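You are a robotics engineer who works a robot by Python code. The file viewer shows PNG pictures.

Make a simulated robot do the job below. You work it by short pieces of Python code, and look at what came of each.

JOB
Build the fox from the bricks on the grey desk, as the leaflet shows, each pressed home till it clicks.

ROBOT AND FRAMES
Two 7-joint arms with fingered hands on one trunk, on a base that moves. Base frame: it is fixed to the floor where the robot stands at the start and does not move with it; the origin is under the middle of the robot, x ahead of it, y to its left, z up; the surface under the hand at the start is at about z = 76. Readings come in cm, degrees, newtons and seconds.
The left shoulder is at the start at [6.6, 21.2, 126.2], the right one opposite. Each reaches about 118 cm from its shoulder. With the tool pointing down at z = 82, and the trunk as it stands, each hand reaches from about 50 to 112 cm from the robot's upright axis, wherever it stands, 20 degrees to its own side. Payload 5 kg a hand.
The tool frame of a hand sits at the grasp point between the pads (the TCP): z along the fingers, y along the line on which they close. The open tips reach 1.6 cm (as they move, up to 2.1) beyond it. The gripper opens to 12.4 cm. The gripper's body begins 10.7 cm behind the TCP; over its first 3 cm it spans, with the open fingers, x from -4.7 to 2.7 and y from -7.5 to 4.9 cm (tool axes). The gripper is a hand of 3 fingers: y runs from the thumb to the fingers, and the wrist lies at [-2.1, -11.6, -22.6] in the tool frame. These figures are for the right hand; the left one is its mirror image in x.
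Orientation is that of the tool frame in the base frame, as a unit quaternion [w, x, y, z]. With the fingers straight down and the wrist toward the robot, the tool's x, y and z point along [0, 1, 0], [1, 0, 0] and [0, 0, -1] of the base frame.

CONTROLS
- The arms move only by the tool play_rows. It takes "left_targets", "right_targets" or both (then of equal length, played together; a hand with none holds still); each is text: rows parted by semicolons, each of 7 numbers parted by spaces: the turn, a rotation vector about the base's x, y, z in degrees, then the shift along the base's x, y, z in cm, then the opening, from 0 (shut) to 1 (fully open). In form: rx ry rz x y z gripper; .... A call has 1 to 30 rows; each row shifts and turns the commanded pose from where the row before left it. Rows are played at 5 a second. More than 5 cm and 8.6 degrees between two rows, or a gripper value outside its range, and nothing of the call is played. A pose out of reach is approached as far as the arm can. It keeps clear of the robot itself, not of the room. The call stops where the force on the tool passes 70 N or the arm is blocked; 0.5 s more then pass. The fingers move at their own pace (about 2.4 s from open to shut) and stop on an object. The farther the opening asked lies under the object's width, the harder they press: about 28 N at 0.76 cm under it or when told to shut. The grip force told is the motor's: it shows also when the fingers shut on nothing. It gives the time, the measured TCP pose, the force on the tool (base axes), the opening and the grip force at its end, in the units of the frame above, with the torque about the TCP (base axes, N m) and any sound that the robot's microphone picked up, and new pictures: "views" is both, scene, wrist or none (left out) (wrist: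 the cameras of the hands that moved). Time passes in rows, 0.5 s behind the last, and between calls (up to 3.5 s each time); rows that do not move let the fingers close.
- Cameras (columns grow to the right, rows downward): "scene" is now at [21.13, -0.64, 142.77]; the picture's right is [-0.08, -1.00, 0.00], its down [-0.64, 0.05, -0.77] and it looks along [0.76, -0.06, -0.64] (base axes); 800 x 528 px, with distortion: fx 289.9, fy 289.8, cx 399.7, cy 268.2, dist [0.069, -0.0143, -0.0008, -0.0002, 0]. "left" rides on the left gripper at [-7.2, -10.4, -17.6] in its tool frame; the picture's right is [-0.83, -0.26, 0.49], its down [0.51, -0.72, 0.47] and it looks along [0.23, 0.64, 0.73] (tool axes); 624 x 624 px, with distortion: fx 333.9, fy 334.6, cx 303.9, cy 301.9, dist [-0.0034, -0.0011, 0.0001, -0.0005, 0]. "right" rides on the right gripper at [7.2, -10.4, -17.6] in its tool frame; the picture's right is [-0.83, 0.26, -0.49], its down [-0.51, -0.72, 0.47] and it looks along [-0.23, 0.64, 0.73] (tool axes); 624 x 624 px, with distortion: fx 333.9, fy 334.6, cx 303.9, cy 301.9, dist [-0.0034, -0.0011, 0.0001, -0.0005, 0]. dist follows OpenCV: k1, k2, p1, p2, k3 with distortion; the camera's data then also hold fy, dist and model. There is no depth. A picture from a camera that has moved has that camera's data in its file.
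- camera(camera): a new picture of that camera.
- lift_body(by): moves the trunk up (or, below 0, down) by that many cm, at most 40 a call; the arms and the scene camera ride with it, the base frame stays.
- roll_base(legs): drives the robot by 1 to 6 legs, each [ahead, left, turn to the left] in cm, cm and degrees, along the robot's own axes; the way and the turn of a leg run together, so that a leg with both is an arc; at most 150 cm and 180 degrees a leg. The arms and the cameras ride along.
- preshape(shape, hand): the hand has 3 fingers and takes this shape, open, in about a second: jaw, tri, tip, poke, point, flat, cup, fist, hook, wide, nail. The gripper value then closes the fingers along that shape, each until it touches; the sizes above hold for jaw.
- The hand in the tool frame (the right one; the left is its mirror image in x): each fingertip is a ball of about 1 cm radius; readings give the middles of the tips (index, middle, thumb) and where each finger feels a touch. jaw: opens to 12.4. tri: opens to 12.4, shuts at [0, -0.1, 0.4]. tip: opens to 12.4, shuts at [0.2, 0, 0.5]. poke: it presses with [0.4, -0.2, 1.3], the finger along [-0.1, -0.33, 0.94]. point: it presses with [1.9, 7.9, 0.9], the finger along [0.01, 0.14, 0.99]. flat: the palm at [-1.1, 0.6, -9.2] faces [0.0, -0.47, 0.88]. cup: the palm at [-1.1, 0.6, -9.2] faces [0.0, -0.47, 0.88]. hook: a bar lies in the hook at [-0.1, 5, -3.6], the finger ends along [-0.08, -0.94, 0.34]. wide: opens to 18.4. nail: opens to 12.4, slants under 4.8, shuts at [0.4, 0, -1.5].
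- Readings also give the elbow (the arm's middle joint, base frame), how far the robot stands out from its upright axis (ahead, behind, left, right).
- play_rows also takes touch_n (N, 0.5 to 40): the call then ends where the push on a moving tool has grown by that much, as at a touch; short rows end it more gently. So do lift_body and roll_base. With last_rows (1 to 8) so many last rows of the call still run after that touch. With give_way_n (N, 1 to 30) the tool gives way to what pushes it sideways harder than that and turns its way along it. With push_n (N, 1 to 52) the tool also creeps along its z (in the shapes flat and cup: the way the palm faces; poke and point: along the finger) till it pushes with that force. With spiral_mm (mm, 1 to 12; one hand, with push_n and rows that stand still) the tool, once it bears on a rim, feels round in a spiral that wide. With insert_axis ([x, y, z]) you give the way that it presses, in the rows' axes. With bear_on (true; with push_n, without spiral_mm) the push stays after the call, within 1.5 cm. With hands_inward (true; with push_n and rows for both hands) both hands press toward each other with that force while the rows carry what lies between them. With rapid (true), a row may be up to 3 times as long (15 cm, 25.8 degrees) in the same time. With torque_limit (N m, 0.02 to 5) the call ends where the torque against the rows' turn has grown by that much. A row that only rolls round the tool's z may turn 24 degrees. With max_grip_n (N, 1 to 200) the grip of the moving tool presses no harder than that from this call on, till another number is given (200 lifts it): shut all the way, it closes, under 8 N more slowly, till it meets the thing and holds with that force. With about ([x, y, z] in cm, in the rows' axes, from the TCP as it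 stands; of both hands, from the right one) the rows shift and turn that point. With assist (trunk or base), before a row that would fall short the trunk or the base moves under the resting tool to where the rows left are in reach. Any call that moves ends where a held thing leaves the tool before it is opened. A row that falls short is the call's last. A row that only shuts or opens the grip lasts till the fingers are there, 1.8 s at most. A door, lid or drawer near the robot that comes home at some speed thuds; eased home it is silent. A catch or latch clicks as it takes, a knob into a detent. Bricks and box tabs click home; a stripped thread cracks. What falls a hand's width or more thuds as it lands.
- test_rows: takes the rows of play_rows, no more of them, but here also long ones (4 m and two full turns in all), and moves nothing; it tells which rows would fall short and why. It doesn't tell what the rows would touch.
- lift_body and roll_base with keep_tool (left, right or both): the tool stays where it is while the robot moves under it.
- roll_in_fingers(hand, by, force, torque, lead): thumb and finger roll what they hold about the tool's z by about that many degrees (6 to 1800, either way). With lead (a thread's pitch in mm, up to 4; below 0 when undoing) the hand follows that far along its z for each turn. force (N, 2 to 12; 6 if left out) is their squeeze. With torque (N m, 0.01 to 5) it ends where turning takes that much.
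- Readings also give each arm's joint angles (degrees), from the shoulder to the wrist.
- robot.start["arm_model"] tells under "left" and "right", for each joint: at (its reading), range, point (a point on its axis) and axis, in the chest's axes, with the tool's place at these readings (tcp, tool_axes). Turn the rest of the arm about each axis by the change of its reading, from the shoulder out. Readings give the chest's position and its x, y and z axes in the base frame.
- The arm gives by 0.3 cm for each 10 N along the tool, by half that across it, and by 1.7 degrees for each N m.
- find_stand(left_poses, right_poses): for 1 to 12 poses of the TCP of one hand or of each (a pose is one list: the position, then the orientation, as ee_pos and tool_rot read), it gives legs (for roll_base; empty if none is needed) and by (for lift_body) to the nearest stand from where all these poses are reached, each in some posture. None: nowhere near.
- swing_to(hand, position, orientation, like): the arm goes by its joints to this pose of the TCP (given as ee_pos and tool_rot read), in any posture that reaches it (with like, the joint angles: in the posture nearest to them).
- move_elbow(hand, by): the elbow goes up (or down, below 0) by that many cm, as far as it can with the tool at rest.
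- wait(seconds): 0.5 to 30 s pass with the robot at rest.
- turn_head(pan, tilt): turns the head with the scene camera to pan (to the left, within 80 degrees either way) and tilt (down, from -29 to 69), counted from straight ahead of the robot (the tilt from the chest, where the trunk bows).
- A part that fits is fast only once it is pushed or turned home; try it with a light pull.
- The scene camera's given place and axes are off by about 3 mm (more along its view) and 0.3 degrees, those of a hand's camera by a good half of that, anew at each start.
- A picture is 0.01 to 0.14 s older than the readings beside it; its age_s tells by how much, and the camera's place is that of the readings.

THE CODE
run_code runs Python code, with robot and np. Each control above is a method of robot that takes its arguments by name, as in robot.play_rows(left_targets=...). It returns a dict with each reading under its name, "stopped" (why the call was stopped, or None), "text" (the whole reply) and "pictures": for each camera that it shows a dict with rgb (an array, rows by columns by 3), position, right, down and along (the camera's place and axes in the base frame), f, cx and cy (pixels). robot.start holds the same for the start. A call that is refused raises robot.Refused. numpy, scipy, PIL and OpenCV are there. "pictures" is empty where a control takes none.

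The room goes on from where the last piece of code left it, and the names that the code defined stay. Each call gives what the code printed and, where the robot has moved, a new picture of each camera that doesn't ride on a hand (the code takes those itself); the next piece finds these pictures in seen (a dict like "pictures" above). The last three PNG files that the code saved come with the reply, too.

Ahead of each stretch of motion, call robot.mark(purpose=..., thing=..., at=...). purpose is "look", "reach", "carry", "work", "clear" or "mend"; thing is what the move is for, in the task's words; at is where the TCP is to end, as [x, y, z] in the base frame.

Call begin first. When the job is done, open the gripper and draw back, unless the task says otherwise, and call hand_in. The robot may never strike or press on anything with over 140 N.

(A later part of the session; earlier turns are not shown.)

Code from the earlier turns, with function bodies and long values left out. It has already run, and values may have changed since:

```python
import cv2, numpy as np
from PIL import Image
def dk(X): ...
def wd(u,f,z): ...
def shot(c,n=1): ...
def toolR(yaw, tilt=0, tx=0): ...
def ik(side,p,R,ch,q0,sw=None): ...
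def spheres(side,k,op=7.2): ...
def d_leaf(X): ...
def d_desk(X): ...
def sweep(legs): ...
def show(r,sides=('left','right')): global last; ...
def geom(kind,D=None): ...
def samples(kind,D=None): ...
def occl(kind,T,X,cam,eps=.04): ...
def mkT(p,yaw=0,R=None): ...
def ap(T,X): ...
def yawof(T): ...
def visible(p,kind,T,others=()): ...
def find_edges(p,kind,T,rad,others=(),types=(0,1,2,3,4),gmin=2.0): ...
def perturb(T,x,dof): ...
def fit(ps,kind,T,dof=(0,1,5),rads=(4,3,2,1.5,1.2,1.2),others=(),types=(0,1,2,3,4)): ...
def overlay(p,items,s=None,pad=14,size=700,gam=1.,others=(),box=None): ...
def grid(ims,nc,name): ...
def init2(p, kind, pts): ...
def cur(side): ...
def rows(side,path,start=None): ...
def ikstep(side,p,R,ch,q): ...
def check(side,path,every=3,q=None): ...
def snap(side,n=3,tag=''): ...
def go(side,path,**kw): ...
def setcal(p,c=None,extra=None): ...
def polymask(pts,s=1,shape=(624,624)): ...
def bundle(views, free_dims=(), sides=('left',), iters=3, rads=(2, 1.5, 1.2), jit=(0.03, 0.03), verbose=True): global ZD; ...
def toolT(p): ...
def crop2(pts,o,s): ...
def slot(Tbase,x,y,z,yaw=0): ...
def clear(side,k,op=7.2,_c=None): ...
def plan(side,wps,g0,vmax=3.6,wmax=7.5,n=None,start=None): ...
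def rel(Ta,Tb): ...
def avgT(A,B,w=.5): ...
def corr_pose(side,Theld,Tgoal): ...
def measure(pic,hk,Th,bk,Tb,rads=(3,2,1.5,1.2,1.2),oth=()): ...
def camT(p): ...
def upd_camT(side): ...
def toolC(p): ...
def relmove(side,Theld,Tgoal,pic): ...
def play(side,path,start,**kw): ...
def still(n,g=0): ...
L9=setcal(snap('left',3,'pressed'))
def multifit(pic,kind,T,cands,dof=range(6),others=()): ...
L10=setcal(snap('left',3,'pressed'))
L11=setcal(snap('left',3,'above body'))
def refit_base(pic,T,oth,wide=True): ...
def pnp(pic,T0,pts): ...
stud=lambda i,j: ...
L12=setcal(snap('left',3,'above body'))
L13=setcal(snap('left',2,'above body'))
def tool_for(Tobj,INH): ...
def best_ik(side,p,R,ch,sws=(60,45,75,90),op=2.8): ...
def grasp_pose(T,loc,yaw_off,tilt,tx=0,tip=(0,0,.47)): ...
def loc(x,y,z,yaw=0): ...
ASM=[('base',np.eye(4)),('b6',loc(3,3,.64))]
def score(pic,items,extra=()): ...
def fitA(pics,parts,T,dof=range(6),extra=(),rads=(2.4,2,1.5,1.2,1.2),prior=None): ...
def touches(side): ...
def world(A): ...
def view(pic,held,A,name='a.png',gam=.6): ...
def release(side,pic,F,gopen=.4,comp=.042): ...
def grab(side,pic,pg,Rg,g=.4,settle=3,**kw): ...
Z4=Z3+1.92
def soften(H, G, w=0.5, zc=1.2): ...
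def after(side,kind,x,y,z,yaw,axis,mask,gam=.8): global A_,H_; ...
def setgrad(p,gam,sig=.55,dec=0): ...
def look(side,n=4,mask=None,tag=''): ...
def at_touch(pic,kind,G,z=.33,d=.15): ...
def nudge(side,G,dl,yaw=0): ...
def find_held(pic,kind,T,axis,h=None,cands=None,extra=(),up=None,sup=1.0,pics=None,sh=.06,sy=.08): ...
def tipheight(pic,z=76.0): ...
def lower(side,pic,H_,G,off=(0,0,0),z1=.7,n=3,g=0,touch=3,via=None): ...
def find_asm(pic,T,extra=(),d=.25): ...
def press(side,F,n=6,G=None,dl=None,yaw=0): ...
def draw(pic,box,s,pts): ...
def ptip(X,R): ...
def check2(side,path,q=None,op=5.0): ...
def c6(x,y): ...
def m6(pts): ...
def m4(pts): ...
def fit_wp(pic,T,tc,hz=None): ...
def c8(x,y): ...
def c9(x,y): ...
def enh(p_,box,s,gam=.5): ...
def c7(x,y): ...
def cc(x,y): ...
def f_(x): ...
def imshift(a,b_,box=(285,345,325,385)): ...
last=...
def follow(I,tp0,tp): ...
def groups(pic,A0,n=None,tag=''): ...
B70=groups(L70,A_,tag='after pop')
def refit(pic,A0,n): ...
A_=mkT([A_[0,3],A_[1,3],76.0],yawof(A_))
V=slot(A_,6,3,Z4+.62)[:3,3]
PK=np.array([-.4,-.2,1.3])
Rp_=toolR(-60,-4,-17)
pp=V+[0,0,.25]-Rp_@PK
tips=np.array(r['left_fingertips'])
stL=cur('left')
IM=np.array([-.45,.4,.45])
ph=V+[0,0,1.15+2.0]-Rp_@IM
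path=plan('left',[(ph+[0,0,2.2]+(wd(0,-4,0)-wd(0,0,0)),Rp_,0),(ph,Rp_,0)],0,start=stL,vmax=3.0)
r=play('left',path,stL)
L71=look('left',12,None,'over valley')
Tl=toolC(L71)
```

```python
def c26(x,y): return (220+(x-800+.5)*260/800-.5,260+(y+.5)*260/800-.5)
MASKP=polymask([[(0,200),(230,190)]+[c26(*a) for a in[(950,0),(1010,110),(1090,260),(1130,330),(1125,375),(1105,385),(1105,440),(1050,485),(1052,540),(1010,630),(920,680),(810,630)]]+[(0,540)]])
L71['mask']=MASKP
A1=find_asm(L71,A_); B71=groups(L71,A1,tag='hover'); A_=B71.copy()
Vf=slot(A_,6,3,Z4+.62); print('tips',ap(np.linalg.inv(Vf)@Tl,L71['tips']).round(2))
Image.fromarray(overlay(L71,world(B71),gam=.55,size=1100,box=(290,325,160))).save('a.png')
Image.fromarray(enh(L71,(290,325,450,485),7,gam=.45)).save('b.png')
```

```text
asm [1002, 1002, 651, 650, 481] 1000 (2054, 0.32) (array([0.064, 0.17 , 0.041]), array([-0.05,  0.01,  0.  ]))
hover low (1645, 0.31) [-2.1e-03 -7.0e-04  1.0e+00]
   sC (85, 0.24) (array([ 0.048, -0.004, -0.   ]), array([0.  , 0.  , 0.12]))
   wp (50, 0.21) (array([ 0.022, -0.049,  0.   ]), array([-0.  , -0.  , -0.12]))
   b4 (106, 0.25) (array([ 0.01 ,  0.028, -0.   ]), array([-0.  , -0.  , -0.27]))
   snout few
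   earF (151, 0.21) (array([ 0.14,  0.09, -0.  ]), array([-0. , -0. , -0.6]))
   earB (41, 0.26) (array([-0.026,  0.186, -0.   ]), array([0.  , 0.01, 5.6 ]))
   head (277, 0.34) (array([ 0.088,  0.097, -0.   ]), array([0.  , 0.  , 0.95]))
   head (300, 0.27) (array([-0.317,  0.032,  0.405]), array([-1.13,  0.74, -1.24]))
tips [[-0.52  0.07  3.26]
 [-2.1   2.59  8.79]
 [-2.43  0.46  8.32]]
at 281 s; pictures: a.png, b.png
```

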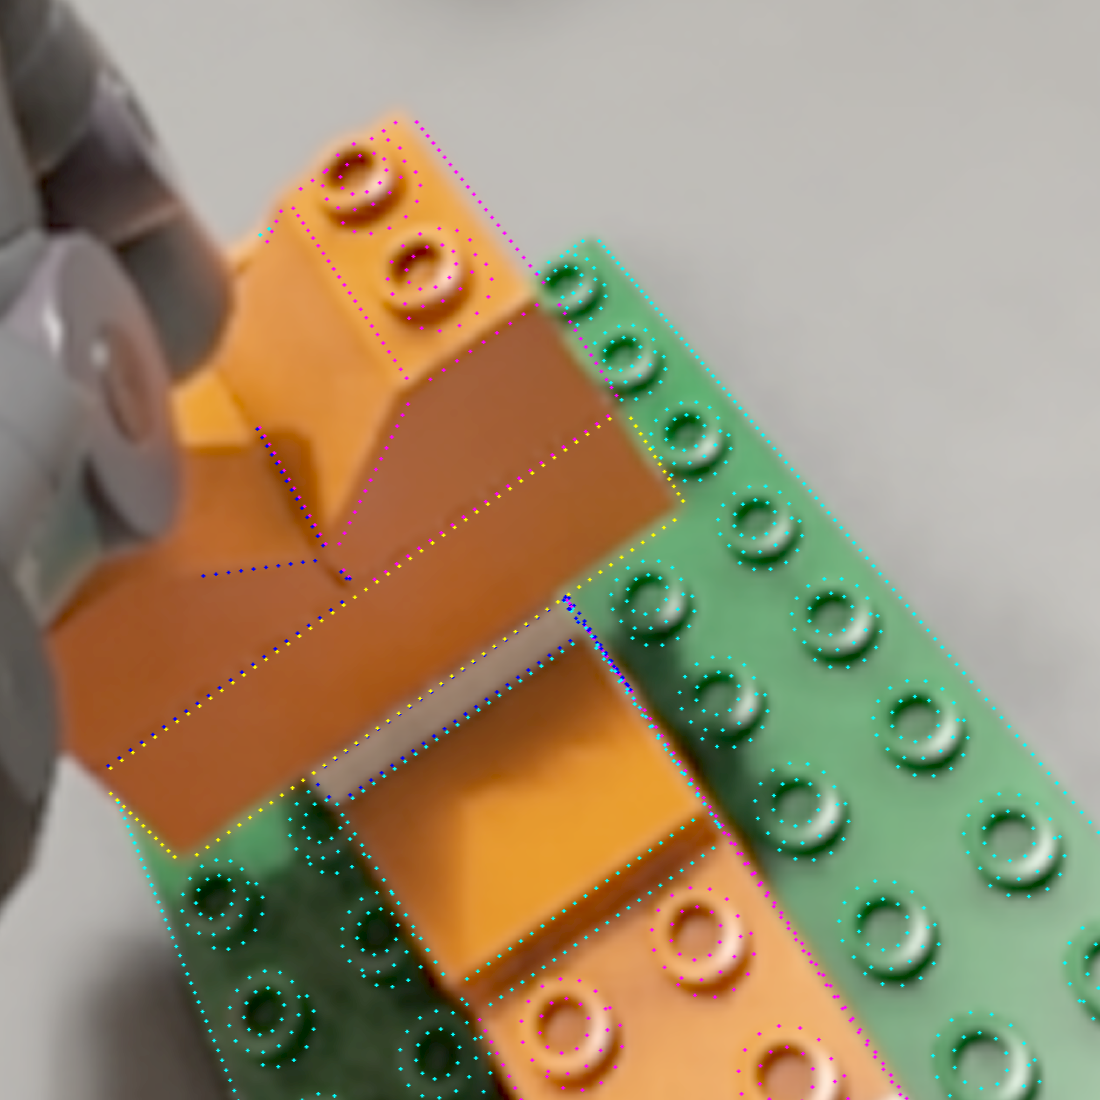

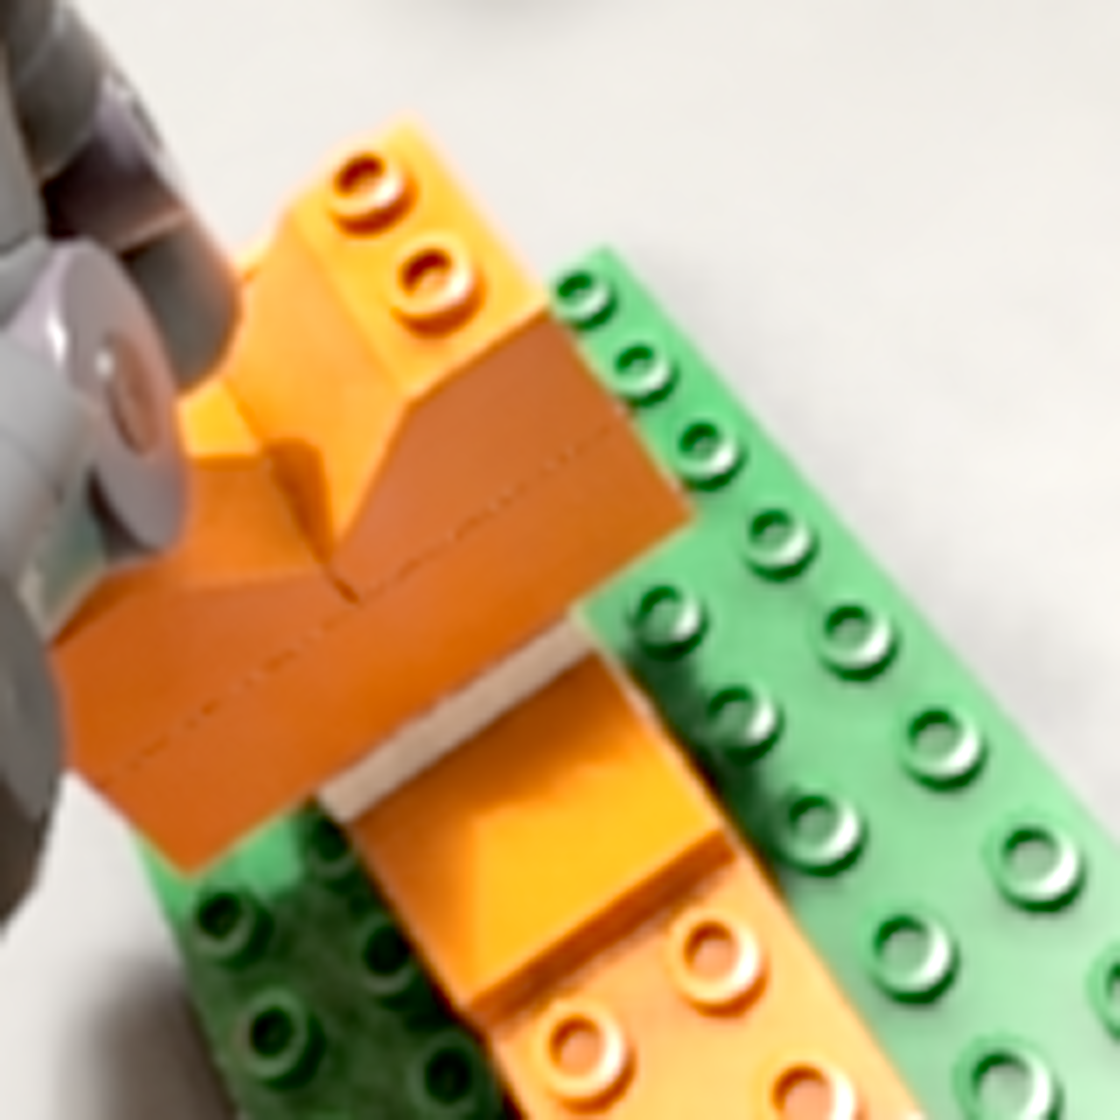

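```python
d=Vf[:3,:3]@[.48,-.17,0]
txt=f'0 0 0 {d[0]*.6:.3f} {d[1]*.6:.3f} -0.4 0; 0 0 0 {d[0]*.4:.3f} {d[1]*.4:.3f} -0.5 0; 0 0 0 0 0 -0.4 0; '+'; '.join(['0 0 0 0 0 -0.15 0']*10)
r=robot.play_rows(left_targets=txt,touch_n=3); show(r,['left'])
L72=look('left',6,MASKP,'in valley'); Tl=toolC(L72)
A1=find_asm(L72,A_); A_=A1.copy(); Vf=slot(A_,6,3,Z4+.62); print('tips',ap(np.linalg.inv(Vf)@Tl,L72['tips']).round(2))
if r.get('left_touch') and r['left_touch'][0]: print('touch',ap(np.linalg.inv(Vf)@Tl,np.array(r['left_touch'][0])).round(2))
Image.fromarray(enh(L72,(280,305,440,465),7,gam=.45)).save('b.png')
```

```text
t 283.1 stopped: stopped in row 7 (left hand): the force on the tool changed by as much as was asked; the commanded pose now lies on the row's line, as far along as the tool got | base [1.89, -24.81, -17.5] chest [6.29, -26.64, 127.25]
left pos [55.29, -7.84, 85.48] dk [13.1, 36.6, 85.5] yaw -58.41 z [0.083, -0.279, -0.957] F [0.3, 0.2, -0.4] T [-0.03, 0.01, -0.01] w 0.01 g 0.1
   q [-6.3, 44.2, 23.0, 131.2, 79.3, -56.7, -30.8] sw 61 {'wall': (21.2, 'wrist'), 'leaf': (11.5, 'knuck'), 'desk': (13.2, 'thumb')} tips [[-0.35, 0.04, 0.34], [1.32, -0.38, -5.69], [-0.79, -0.39, -5.04]]
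  >> left joints allow a turn about the tool's z of: [190.0, -50.0]
  >> stopped in row 7 (left hand): the force on the tool changed by as much as was asked; the commanded pose now lies on the row's line, as far along as the tool got
asm [920, 920, 920, 919, 436] 944 (2045, 0.33) (array([-0.065, -0.136, -0.164]), array([-0.21,  0.23,  0.01]))
tips [[-0.01 -0.08  1.6 ]
 [-1.6   2.42  7.13]
 [-1.93  0.29  6.66]]
at 283 s; pictures: scene, b.png
```

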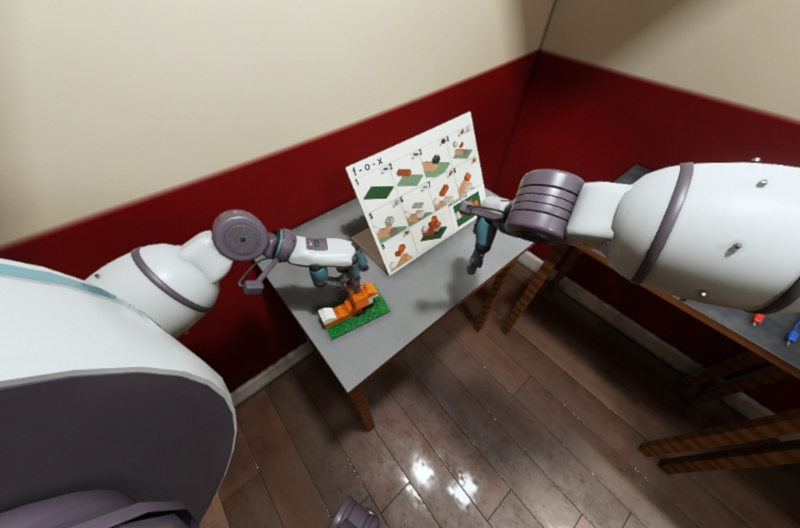

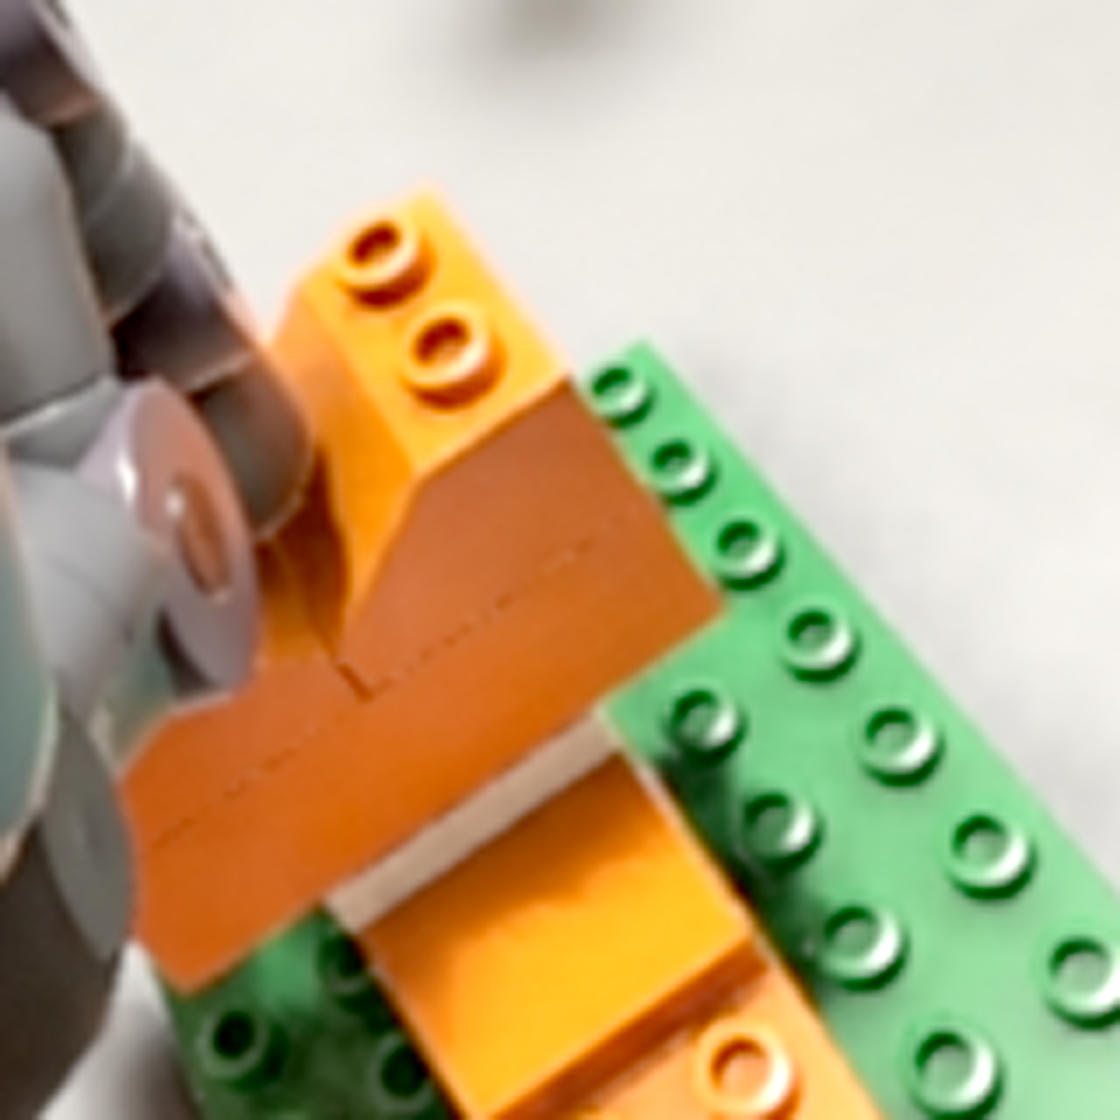

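```python
r=press('left',22,n=8)
L73=look('left',12,MASKP,'head pressed'); Tl=toolC(L73)
A1=find_asm(L73,A_); B73=groups(L73,A1,tag='pressed'); A_=B73.copy(); Vf=slot(A_,6,3,Z4+.62); print('tips',ap(np.linalg.inv(Vf)@Tl,L73['tips']).round(2))
if r.get('left_touch') and r['left_touch'][0]: print('touch',ap(np.linalg.inv(Vf)@Tl,np.array(r['left_touch'][0])).round(2))
Image.fromarray(overlay(L73,world(B73),gam=.55,size=1100,box=(280,305,160))).save('a.png')
```

```text
t 284.9 stopped: None | base [1.9, -24.81, -17.5] chest [6.12, -26.69, 127.24]
left pos [55.27, -7.7, 85.17] dk [13.0, 36.5, 85.2] yaw -58.46 z [0.091, -0.291, -0.952] F [4.0, 4.2, 22.4] T [-0.28, -0.04, 0.04] w 0.01 g 0.1
   q [-6.6, 43.8, 23.0, 130.8, 79.7, -56.1, -31.8] sw 61 {'wall': (21.2, 'wrist'), 'leaf': (11.5, 'knuck'), 'desk': (12.9, 'thumb')} tips [[-0.35, 0.04, 0.34], [1.32, -0.38, -5.69], [-0.83, -0.51, -4.95]]
  >> left_mean force: [2.08, 2.8, 17.93]
  >> left_touch: [[-0.5, 0.65, 1.4], -, -]
  >> right_mean force: [-0.07, 0.01, 0.1]
  >> left joints allow a turn about the tool's z of: [190.0, -60.0]
  >> heard: click
asm [996, 996, 996, 995, 439] 1018 (2064, 0.31) (array([ 0.089, -0.041,  0.113]), array([ 0.22, -0.12,  0.02]))
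pressed low (1653, 0.31) [-0.0022 -0.0021  1.    ]
   sC (102, 0.25) (array([ 0.055, -0.006,  0.   ]), array([0.  , 0.  , 0.19]))
   wp (50, 0.15) (array([ 0.021, -0.033,  0.   ]), array([-0.  , -0.  , -0.13]))
   b4 (89, 0.21) (array([ 0.001, -0.003,  0.   ]), array([-0.  , -0.  , -0.89]))
   snout few
   earF (146, 0.23) (array([ 0.075,  0.001, -0.   ]), array([-0.  , -0.  , -1.01]))
   earB (26, 0.24) (array([-0.075,  0.092, -0.   ]), array([0.  , 0.  , 0.75]))
   head (253, 0.29) (array([ 0.038,  0.007, -0.   ]), array([-0.  , -0.  , -0.24]))
   head (249, 0.24) (array([-0.2  ,  0.026,  0.24 ]), array([ 0.22,  0.49, -0.88]))
tips [[-0.07  0.07  1.41]
 [-1.72  2.59  6.91]
 [-2.13  0.43  6.32]]
touch [ 0.76 -0.34  0.59]
at 285 s; pictures: scene, a.png
```

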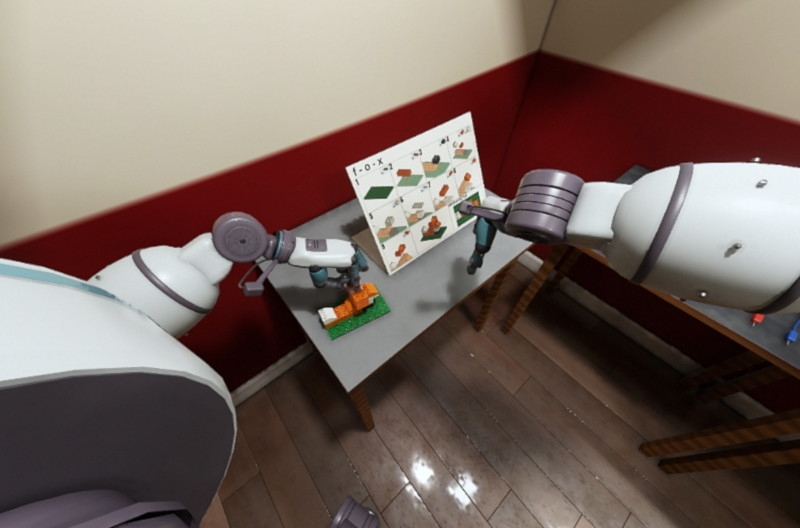

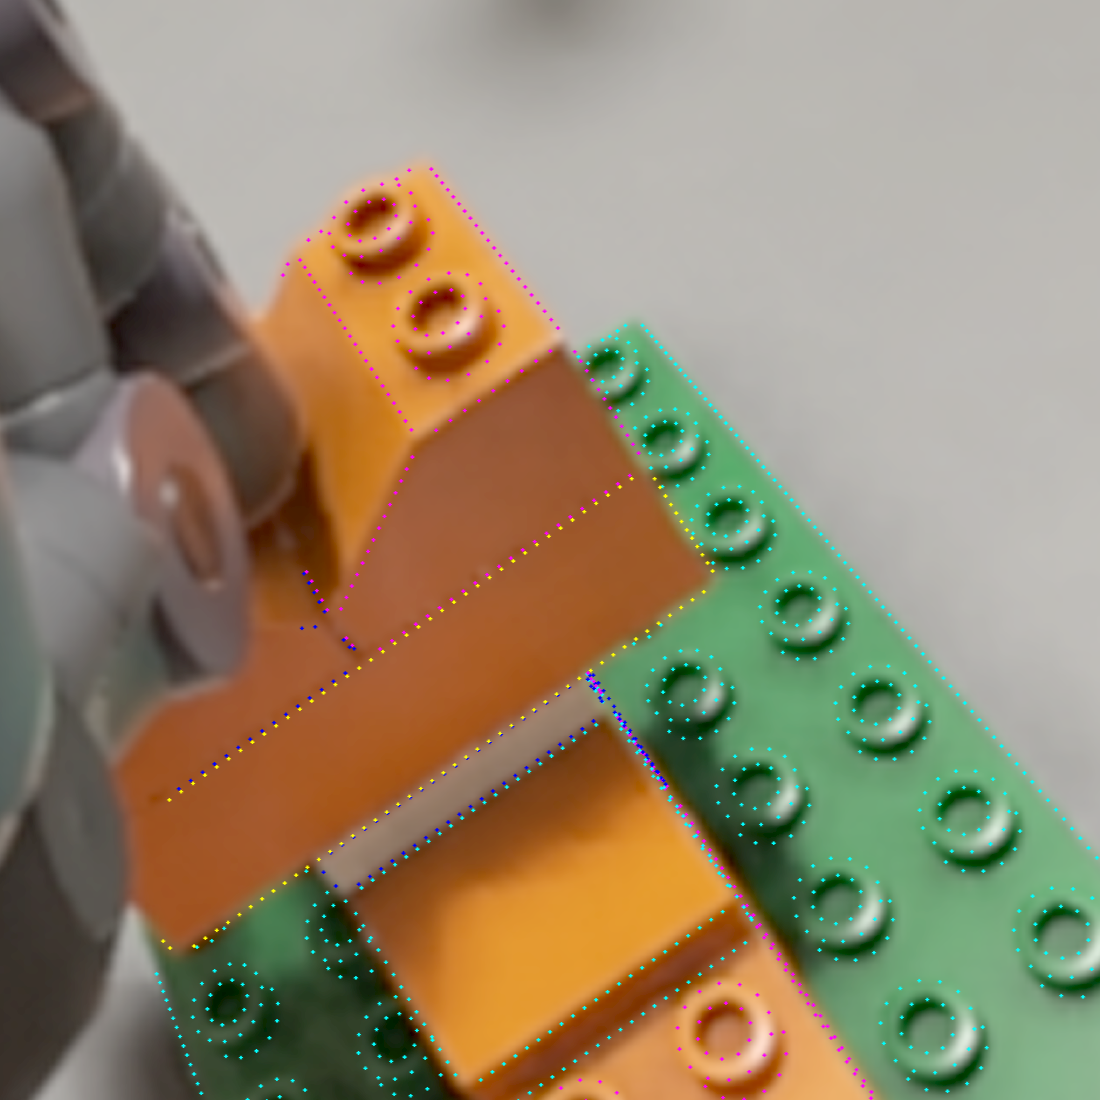

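```python
print(last['left_ee_pos'],last['left_contact_force'],last['left_fingertips'],last['left_shape'] if 'left_shape' in last else None)
p,R=Tl[:3,3].copy(),Tl[:3,:3].copy()
st=(p-[0,0,22.4*0.042],R)
print(dk(p)[0],dk(st[0])[0])
# slow unloading rows then flowing retreat
un=[(st[0]+[0,0,z],R,0.) for z in (0.25,0.55,0.9,1.4,2.2,3.4)]
st2=(un[-1][0],R)
rest=plan('left',[(p+[0,0,5.0],R,0.),(wd(12.5,29,93),toolR(-52,0,-8),0.),(wd(12,22,94),toolR(-45,6),0.)],0.,start=st2,vmax=3.0)
path=un+rest
for w in path: print(dk(w[0])[0].round(1).tolist(),end=' ')
print()
q=check('left',path,every=3)
print(robot.test_rows(left_targets=rows('left',path,st))['text'])
```

```text
[55.27, -7.7, 85.17] [4.0, 4.2, 22.4] [[-0.35, 0.04, 0.34], [1.32, -0.38, -5.69], [-0.83, -0.51, -4.95]] poke
[13.1 36.7 85.3] [13.1 36.7 84.3]
[13.1, 36.7, 84.6] [13.1, 36.7, 84.9] [13.1, 36.7, 85.2] [13.1, 36.7, 85.7] [13.1, 36.7, 86.5] [13.1, 36.7, 87.7] [13.1, 36.7, 88.8] [13.1, 36.6, 90.6] [12.9, 34.3, 91.9] [12.6, 30.8, 92.7] [12.4, 27.7, 93.3] [12.2, 24.8, 93.7] [12.0, 22.7, 94.0] [12.0, 22.0, 94.0] 
   0 [13.1, 36.7, 84.6] err 0.0 sw 61 [-7.0, 43.0, 22.0, 130.0, 79.0, -56.0, -33.0] {'wall': (21.3, 'wrist'), 'leaf': (11.1, 'knuck'), 'desk': (12.2, 'thumb')}
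   3 [13.1, 36.7, 85.7] err 0.0 sw 61 [-7.0, 44.0, 23.0, 131.0, 80.0, -56.0, -31.0] {'wall': (21.3, 'wrist'), 'leaf': (11.5, 'knuck'), 'desk': (13.4, 'thumb')}
   6 [13.1, 36.7, 88.8] err 0.0 sw 60 [-6.0, 45.0, 26.0, 133.0, 81.0, -58.0, -28.0] {'wall': (21.1, 'fore'), 'leaf': (12.6, 'knuck'), 'desk': (16.4, 'thumb')}
   9 [12.6, 30.8, 92.7] err 0.0 sw 62 [-6.0, 52.0, 32.0, 133.0, 77.0, -64.0, -18.0] {'wall': (17.7, 'elbow'), 'leaf': (10.1, 'knuck'), 'desk': (20.8, 'knuck')}
   12 [12.0, 22.7, 94.0] err 0.0 sw 65 [-5.0, 58.0, 35.0, 130.0, 70.0, -69.0, -11.0] {'wall': (14.2, 'elbow'), 'leaf': (7.4, 'knuck'), 'desk': (21.4, 'knuck')}
   13 [12.0, 22.0, 94.0] err 0.0 sw 66 [-5.0, 58.0, 35.0, 130.0, 69.0, -70.0, -10.0] {'wall': (14.0, 'elbow'), 'leaf': (7.3, 'knuck'), 'desk': (21.4, 'knuck')}
  worst {'wall': (14.0, 'elbow', 13), 'leaf': (7.3, 'knuck', 13), 'desk': (12.2, 'thumb', 0)} rows 14
every row is in reach
left fingertips at the last pose, as now bent (base frame): [[62.7, 4.4, 93.5], [63.1, 5.4, 99.8], [61.6, 4.1, 98.9]]
at 285 s; pictures: scene
```

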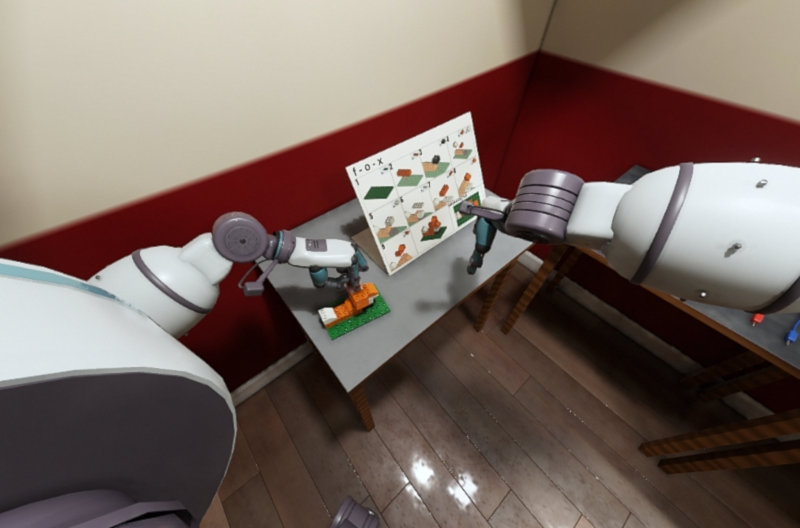

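```python
rest=plan('left',[(p+[0,0,5.0],R,0.),(wd(12.2,30,92),toolR(-52,0,-8),0.),(wd(11,23,92),toolR(-45,6),0.)],0.,start=st2,vmax=3.0)
path=un+rest
q=check('left',path,every=0)
print(check2('left',path[-1:],q=q,op=7.2))
robot.mark(purpose='clear',thing='fox',at=[float(a) for a in path[-1][0]])
r=play('left',path,st)
```

```text
13 [11.0, 23.0, 92.0] err 0.0 sw 66 [-7.0, 56.0, 35.0, 131.0, 67.0, -69.0, -11.0] {'wall': (15.4, 'elbow'), 'leaf': (8.3, 'knuck'), 'desk': (19.4, 'knuck')}
  worst {'wall': (15.4, 'elbow', 13), 'leaf': (8.3, 'knuck', 12), 'desk': (12.2, 'thumb', 0)} rows 14
(array([ -6.94907755,  55.8798608 ,  34.56920935, 130.78579596,
        67.061212  , -69.06609257, -10.96632263]), {'wall': (15.4, 'elbow', 0), 'leaf': (6.1, 'knuck', 0), 'desk': (19.4, 'knuck', 0)}, np.float64(0.01), 66, [-0.5, 21.3, 114.7], [-43.2, 23.9, 103.5])
t 288.4 stopped: None | base [1.89, -24.81, -17.5] chest [6.21, -26.74, 127.21]
left pos [61.45, 4.31, 91.8] dk [11.1, 23.1, 91.8] yaw -45.47 z [0.061, 0.077, -0.995] F [-1.0, -0.7, 0.7] T [0.05, 0.04, -0.03] w 0.01 g 0.0
   q [-7.0, 56.8, 34.4, 130.6, 67.7, -69.2, -10.8] sw 66 {'wall': (15.0, 'elbow'), 'leaf': (8.9, 'knuck'), 'desk': (19.4, 'knuck')} tips [[-0.49, 0.08, 0.3], [1.32, -0.38, -5.69], [-0.83, -0.51, -4.95]]
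  >> left joints allow a turn about the tool's z of: [190.0, -90.0]
at 288 s; pictures: scene
```

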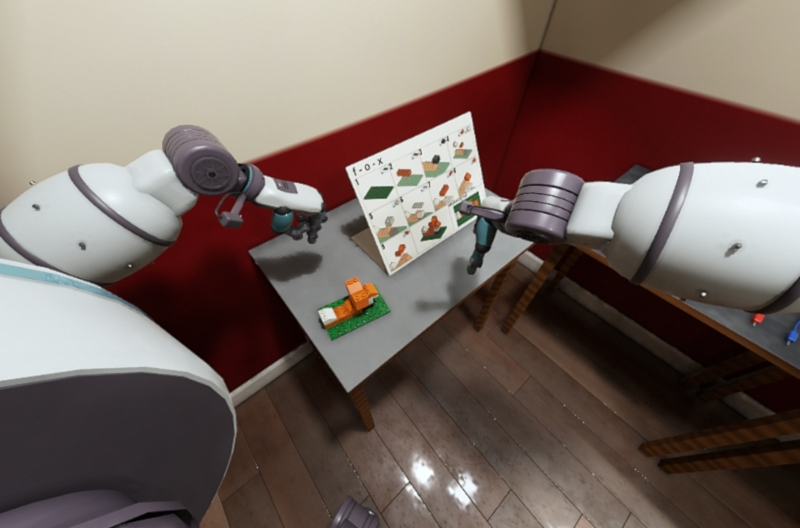

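```python
L74=look('left',8,None); R74=look('right',8,None); S74=shot('scene',8)
from PIL import Image
Image.fromarray(L74['rgb']).resize((936,936),Image.LANCZOS).save('/tmp/fL.png')
Image.fromarray(R74['rgb']).resize((936,936),Image.LANCZOS).save('/tmp/fR.png')
Image.fromarray(S74['rgb'][100:360,290:510]).resize((880,1040),Image.LANCZOS).save('/tmp/fS.png')
```

```text
at 288 s; pictures: fL.png, fR.png, fS.png
```

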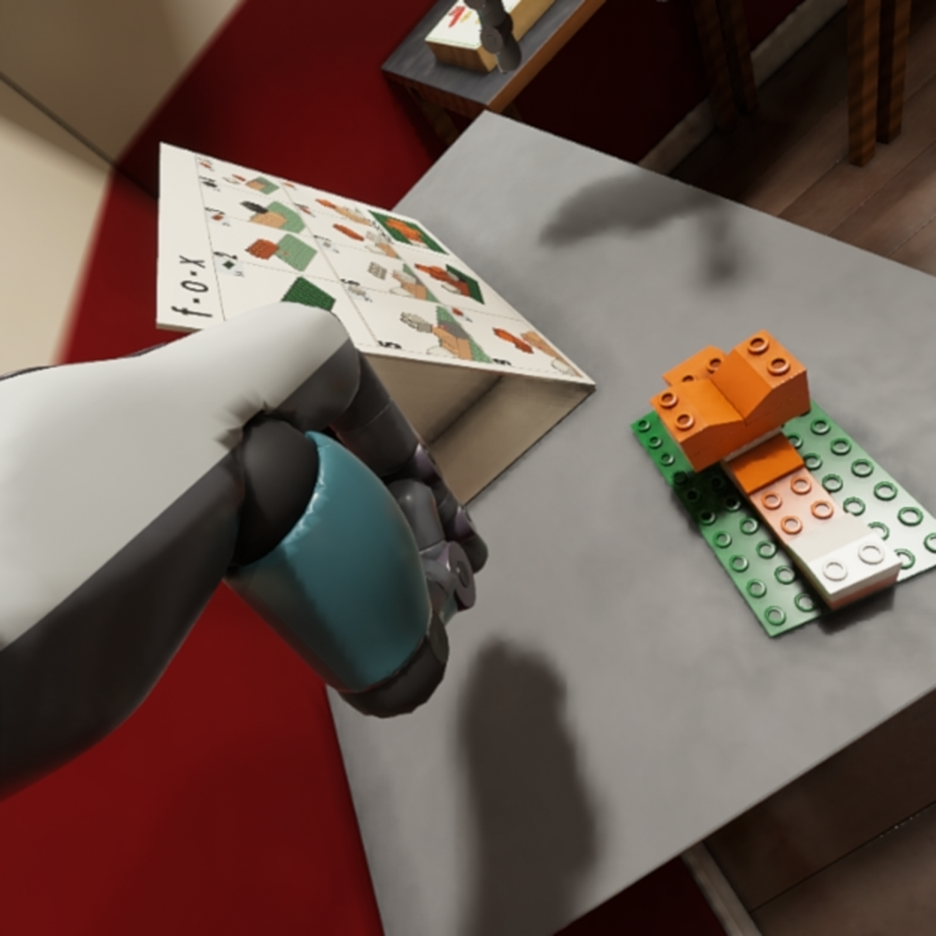

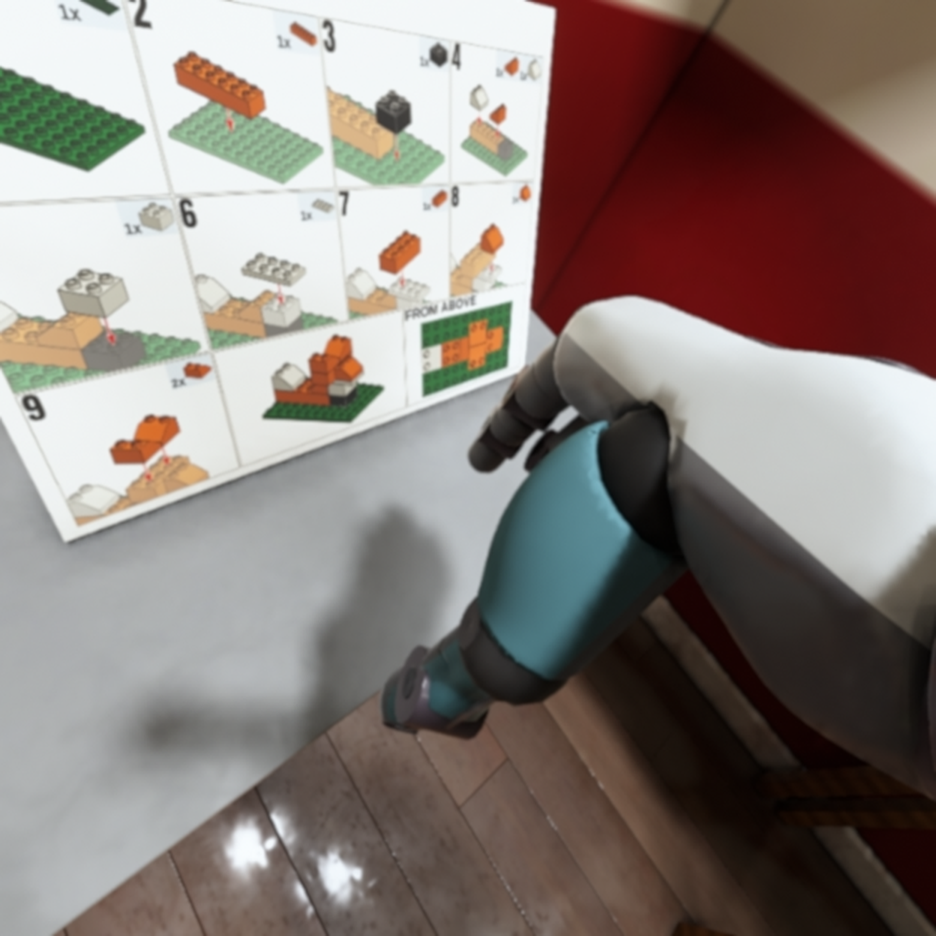

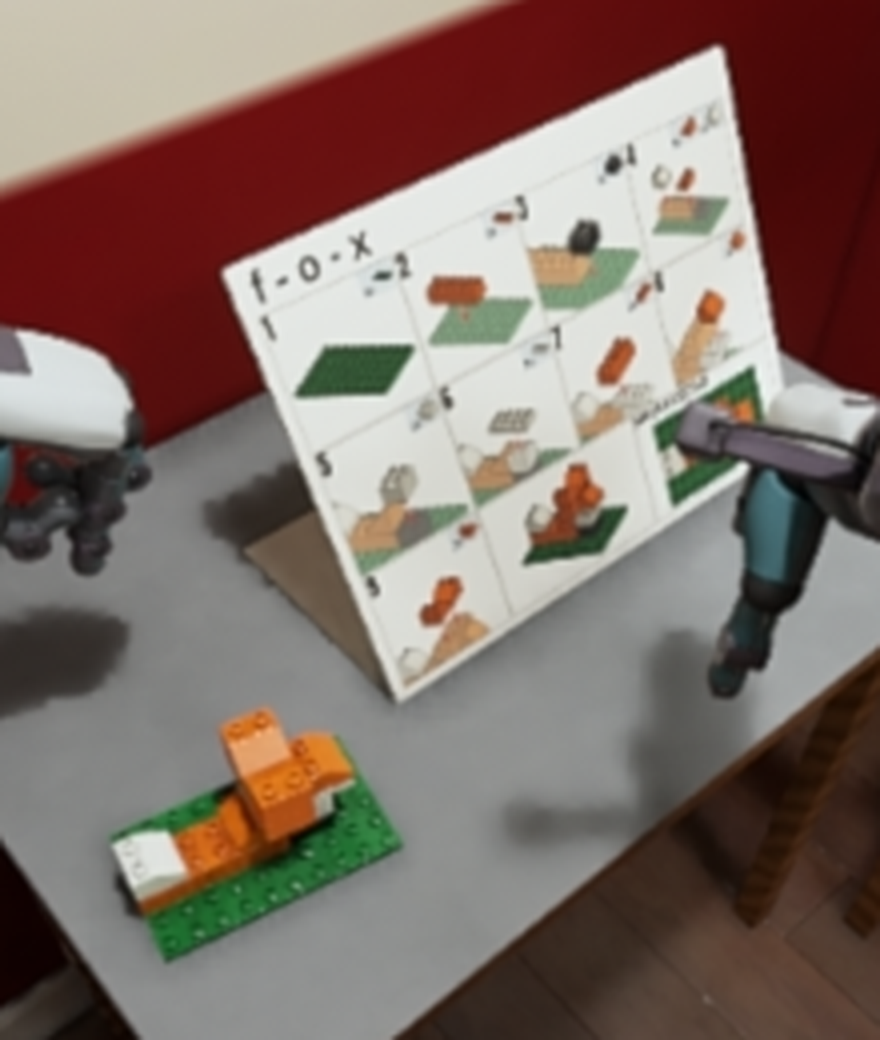

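```python
A1=find_asm(L74,A_)
B1=groups(L74,A1)
print(dk(A1[:3,3])[0], np.degrees(np.arctan2(A1[1,0],A1[0,0])))
box=(405,205,624,435)
a=cv2.resize(L74['rgb'][box[1]:box[3],box[0]:box[2]],None,fx=4.2,fy=4.2,interpolation=cv2.INTER_CUBIC)
Image.fromarray(a).save('/tmp/f1.png')
Image.fromarray(overlay(L74,world(A1),gam=.7,size=950)).save('/tmp/f2.png')
b=cv2.resize(R74['rgb'][185:295,160:360],None,fx=6,fy=6,interpolation=cv2.INTER_CUBIC)
Image.fromarray(b).save('/tmp/f3.png')
```

```text
asm [914, 913, 911, 907, 864] 947 (2045, 0.36) (array([-0.088,  0.092, -0.008]), array([-0.  ,  0.4 , -0.26]))
 low (1388, 0.38) [-0.0033 -0.      1.    ]
   sC (77, 0.29) (array([ 0.045, -0.005, -0.   ]), array([0.  , 0.  , 0.13]))
   wp (25, 0.09) (array([ 0.083, -0.038, -0.   ]), array([-0.  , -0.  , -0.46]))
   b4 (103, 0.27) (array([ 0.059,  0.003, -0.   ]), array([-0.  , -0.  , -0.78]))
   snout (83, 0.18) (array([ 0.122, -0.027, -0.   ]), array([-0.  , -0.  , -0.09]))
   earF (180, 0.26) (array([ 0.108, -0.024, -0.   ]), array([-0. , -0. , -0.7]))
   earB (207, 0.27) (array([ 0.142,  0.008, -0.   ]), array([-0.  , -0.  , -1.19]))
   head (518, 0.31) (array([ 0.118, -0.013, -0.   ]), array([-0.  , -0.  , -0.85]))
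   head (511, 0.28) (array([-0.015,  0.035,  0.167]), array([ 0.09,  0.62, -0.73]))
[11.5 36.7 75.9] -46.552863289629705
at 288 s; pictures: f1.png, f2.png, f3.png
```

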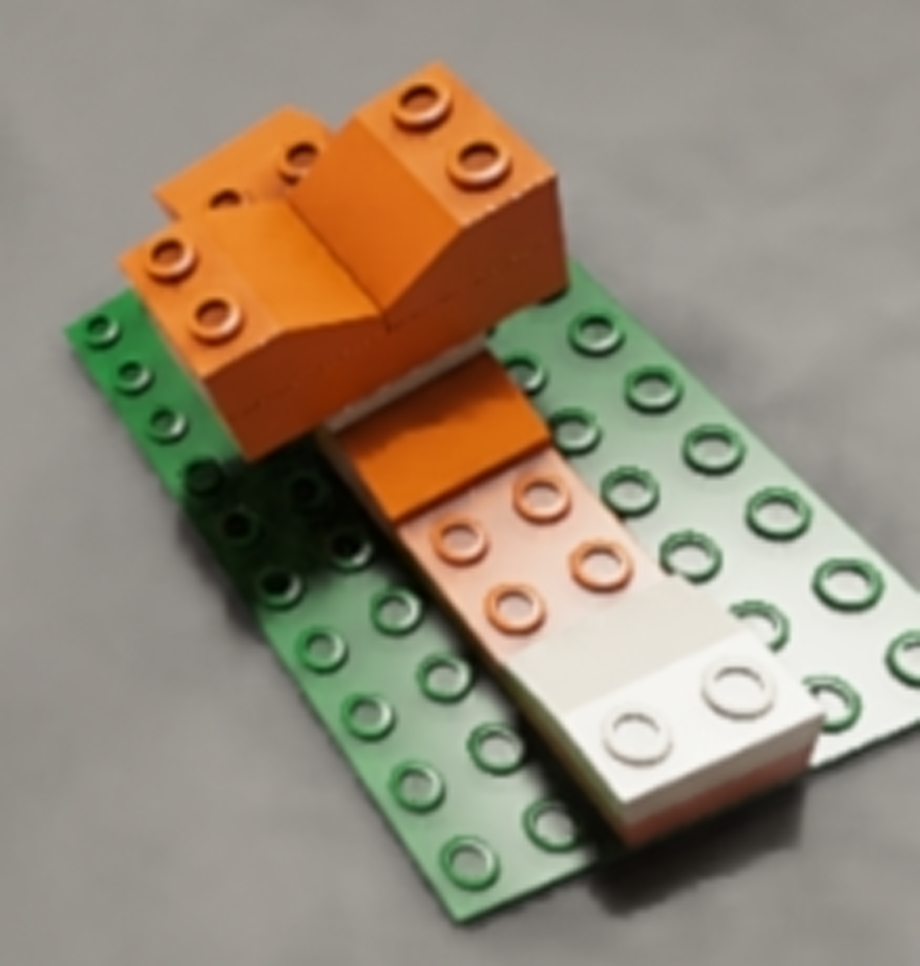

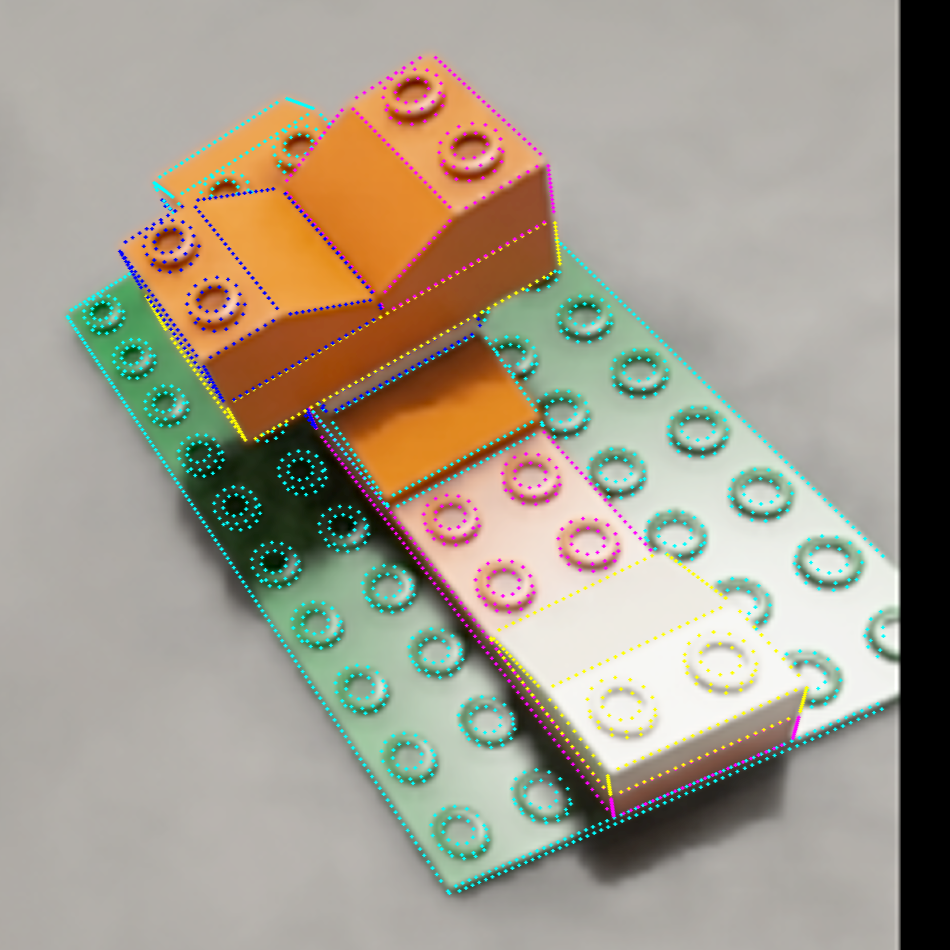

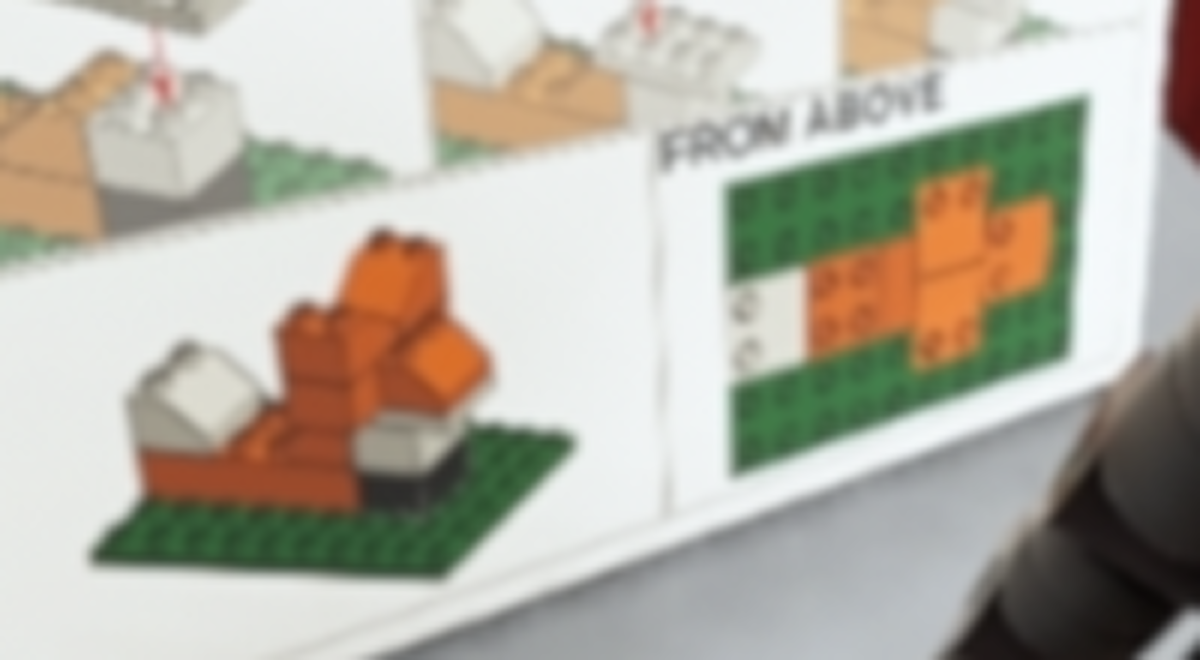

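```python
import re
names=sorted([n for n in globals() if re.fullmatch(r'[LRS]\d+[a-z]?',n) and isinstance(globals()[n],dict) and 'rgb' in globals()[n]],key=lambda n:(globals()[n].get('t') or 0))
for n in names[-32:]:
    p_=globals()[n]; print(n,p_.get('t'),dk(np.array(p_['position']))[0].round(1).tolist())
for k,L_ in ASM: print(k,L_[:3,3].round(2),round(np.degrees(np.arctan2(L_[1,0],L_[0,0]))))
```

```text
R20 None [5.7, 47.3, 100.7]
L55b None [11.7, 26.9, 100.7]
R21 None [6.0, 47.5, 103.8]
L56 None [20.6, 49.7, 97.2]
L57 None [20.4, 49.7, 94.5]
L58 None [9.0, 26.3, 100.8]
L59 None [9.5, 25.4, 99.9]
L60 None [9.3, 25.4, 99.9]
L61 None [8.6, 26.1, 99.9]
L62 None [8.6, 26.0, 99.3]
L63 None [8.5, 25.8, 102.8]
R22 None [50.1, 52.3, 98.7]
R23 None [50.4, 52.4, 96.7]
R24 None [2.4, 36.6, 108.0]
R25 None [3.2, 33.6, 104.4]
R26 None [3.2, 33.6, 104.4]
R27 None [3.2, 33.6, 104.4]
R28 None [2.1, 34.6, 103.6]
R29 None [2.1, 34.8, 103.2]
L64 None [-5.9, 15.6, 96.7]
L65 None [-5.7, 15.3, 93.8]
L66 None [2.0, 42.2, 102.4]
L67 None [2.5, 43.8, 101.3]
L68 None [3.4, 44.9, 101.2]
L69 None [3.4, 44.9, 100.6]
L70 None [-0.9, 27.0, 106.8]
L71 None [-3.6, 35.7, 101.6]
L72 None [-3.2, 36.1, 99.8]
L73 None [-3.3, 36.0, 99.4]
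L74 None [-0.6, 29.9, 108.9]
R74 None [26.8, 52.6, 110.9]
S74 None [-3.7, 72.2, 141.3]
base [0. 0. 0.] 0
b6 [-3.2   0.    0.64] 0
b2 [3.2  0.   0.64] 0
sl [-6.4   0.    2.56] 0
sl [0.   0.   2.56] 180
b2 [3.2  0.   2.56] 0
p4 [3.2  0.   4.48] 0
b4 [1.6  0.   5.12] 90
sl [4.8  0.   5.12] 0
sl [ 1.6  -1.6   7.04] 90
sl [1.6  1.6  7.04] -90
at 288 s; pictures: none, as the robot has not moved
```

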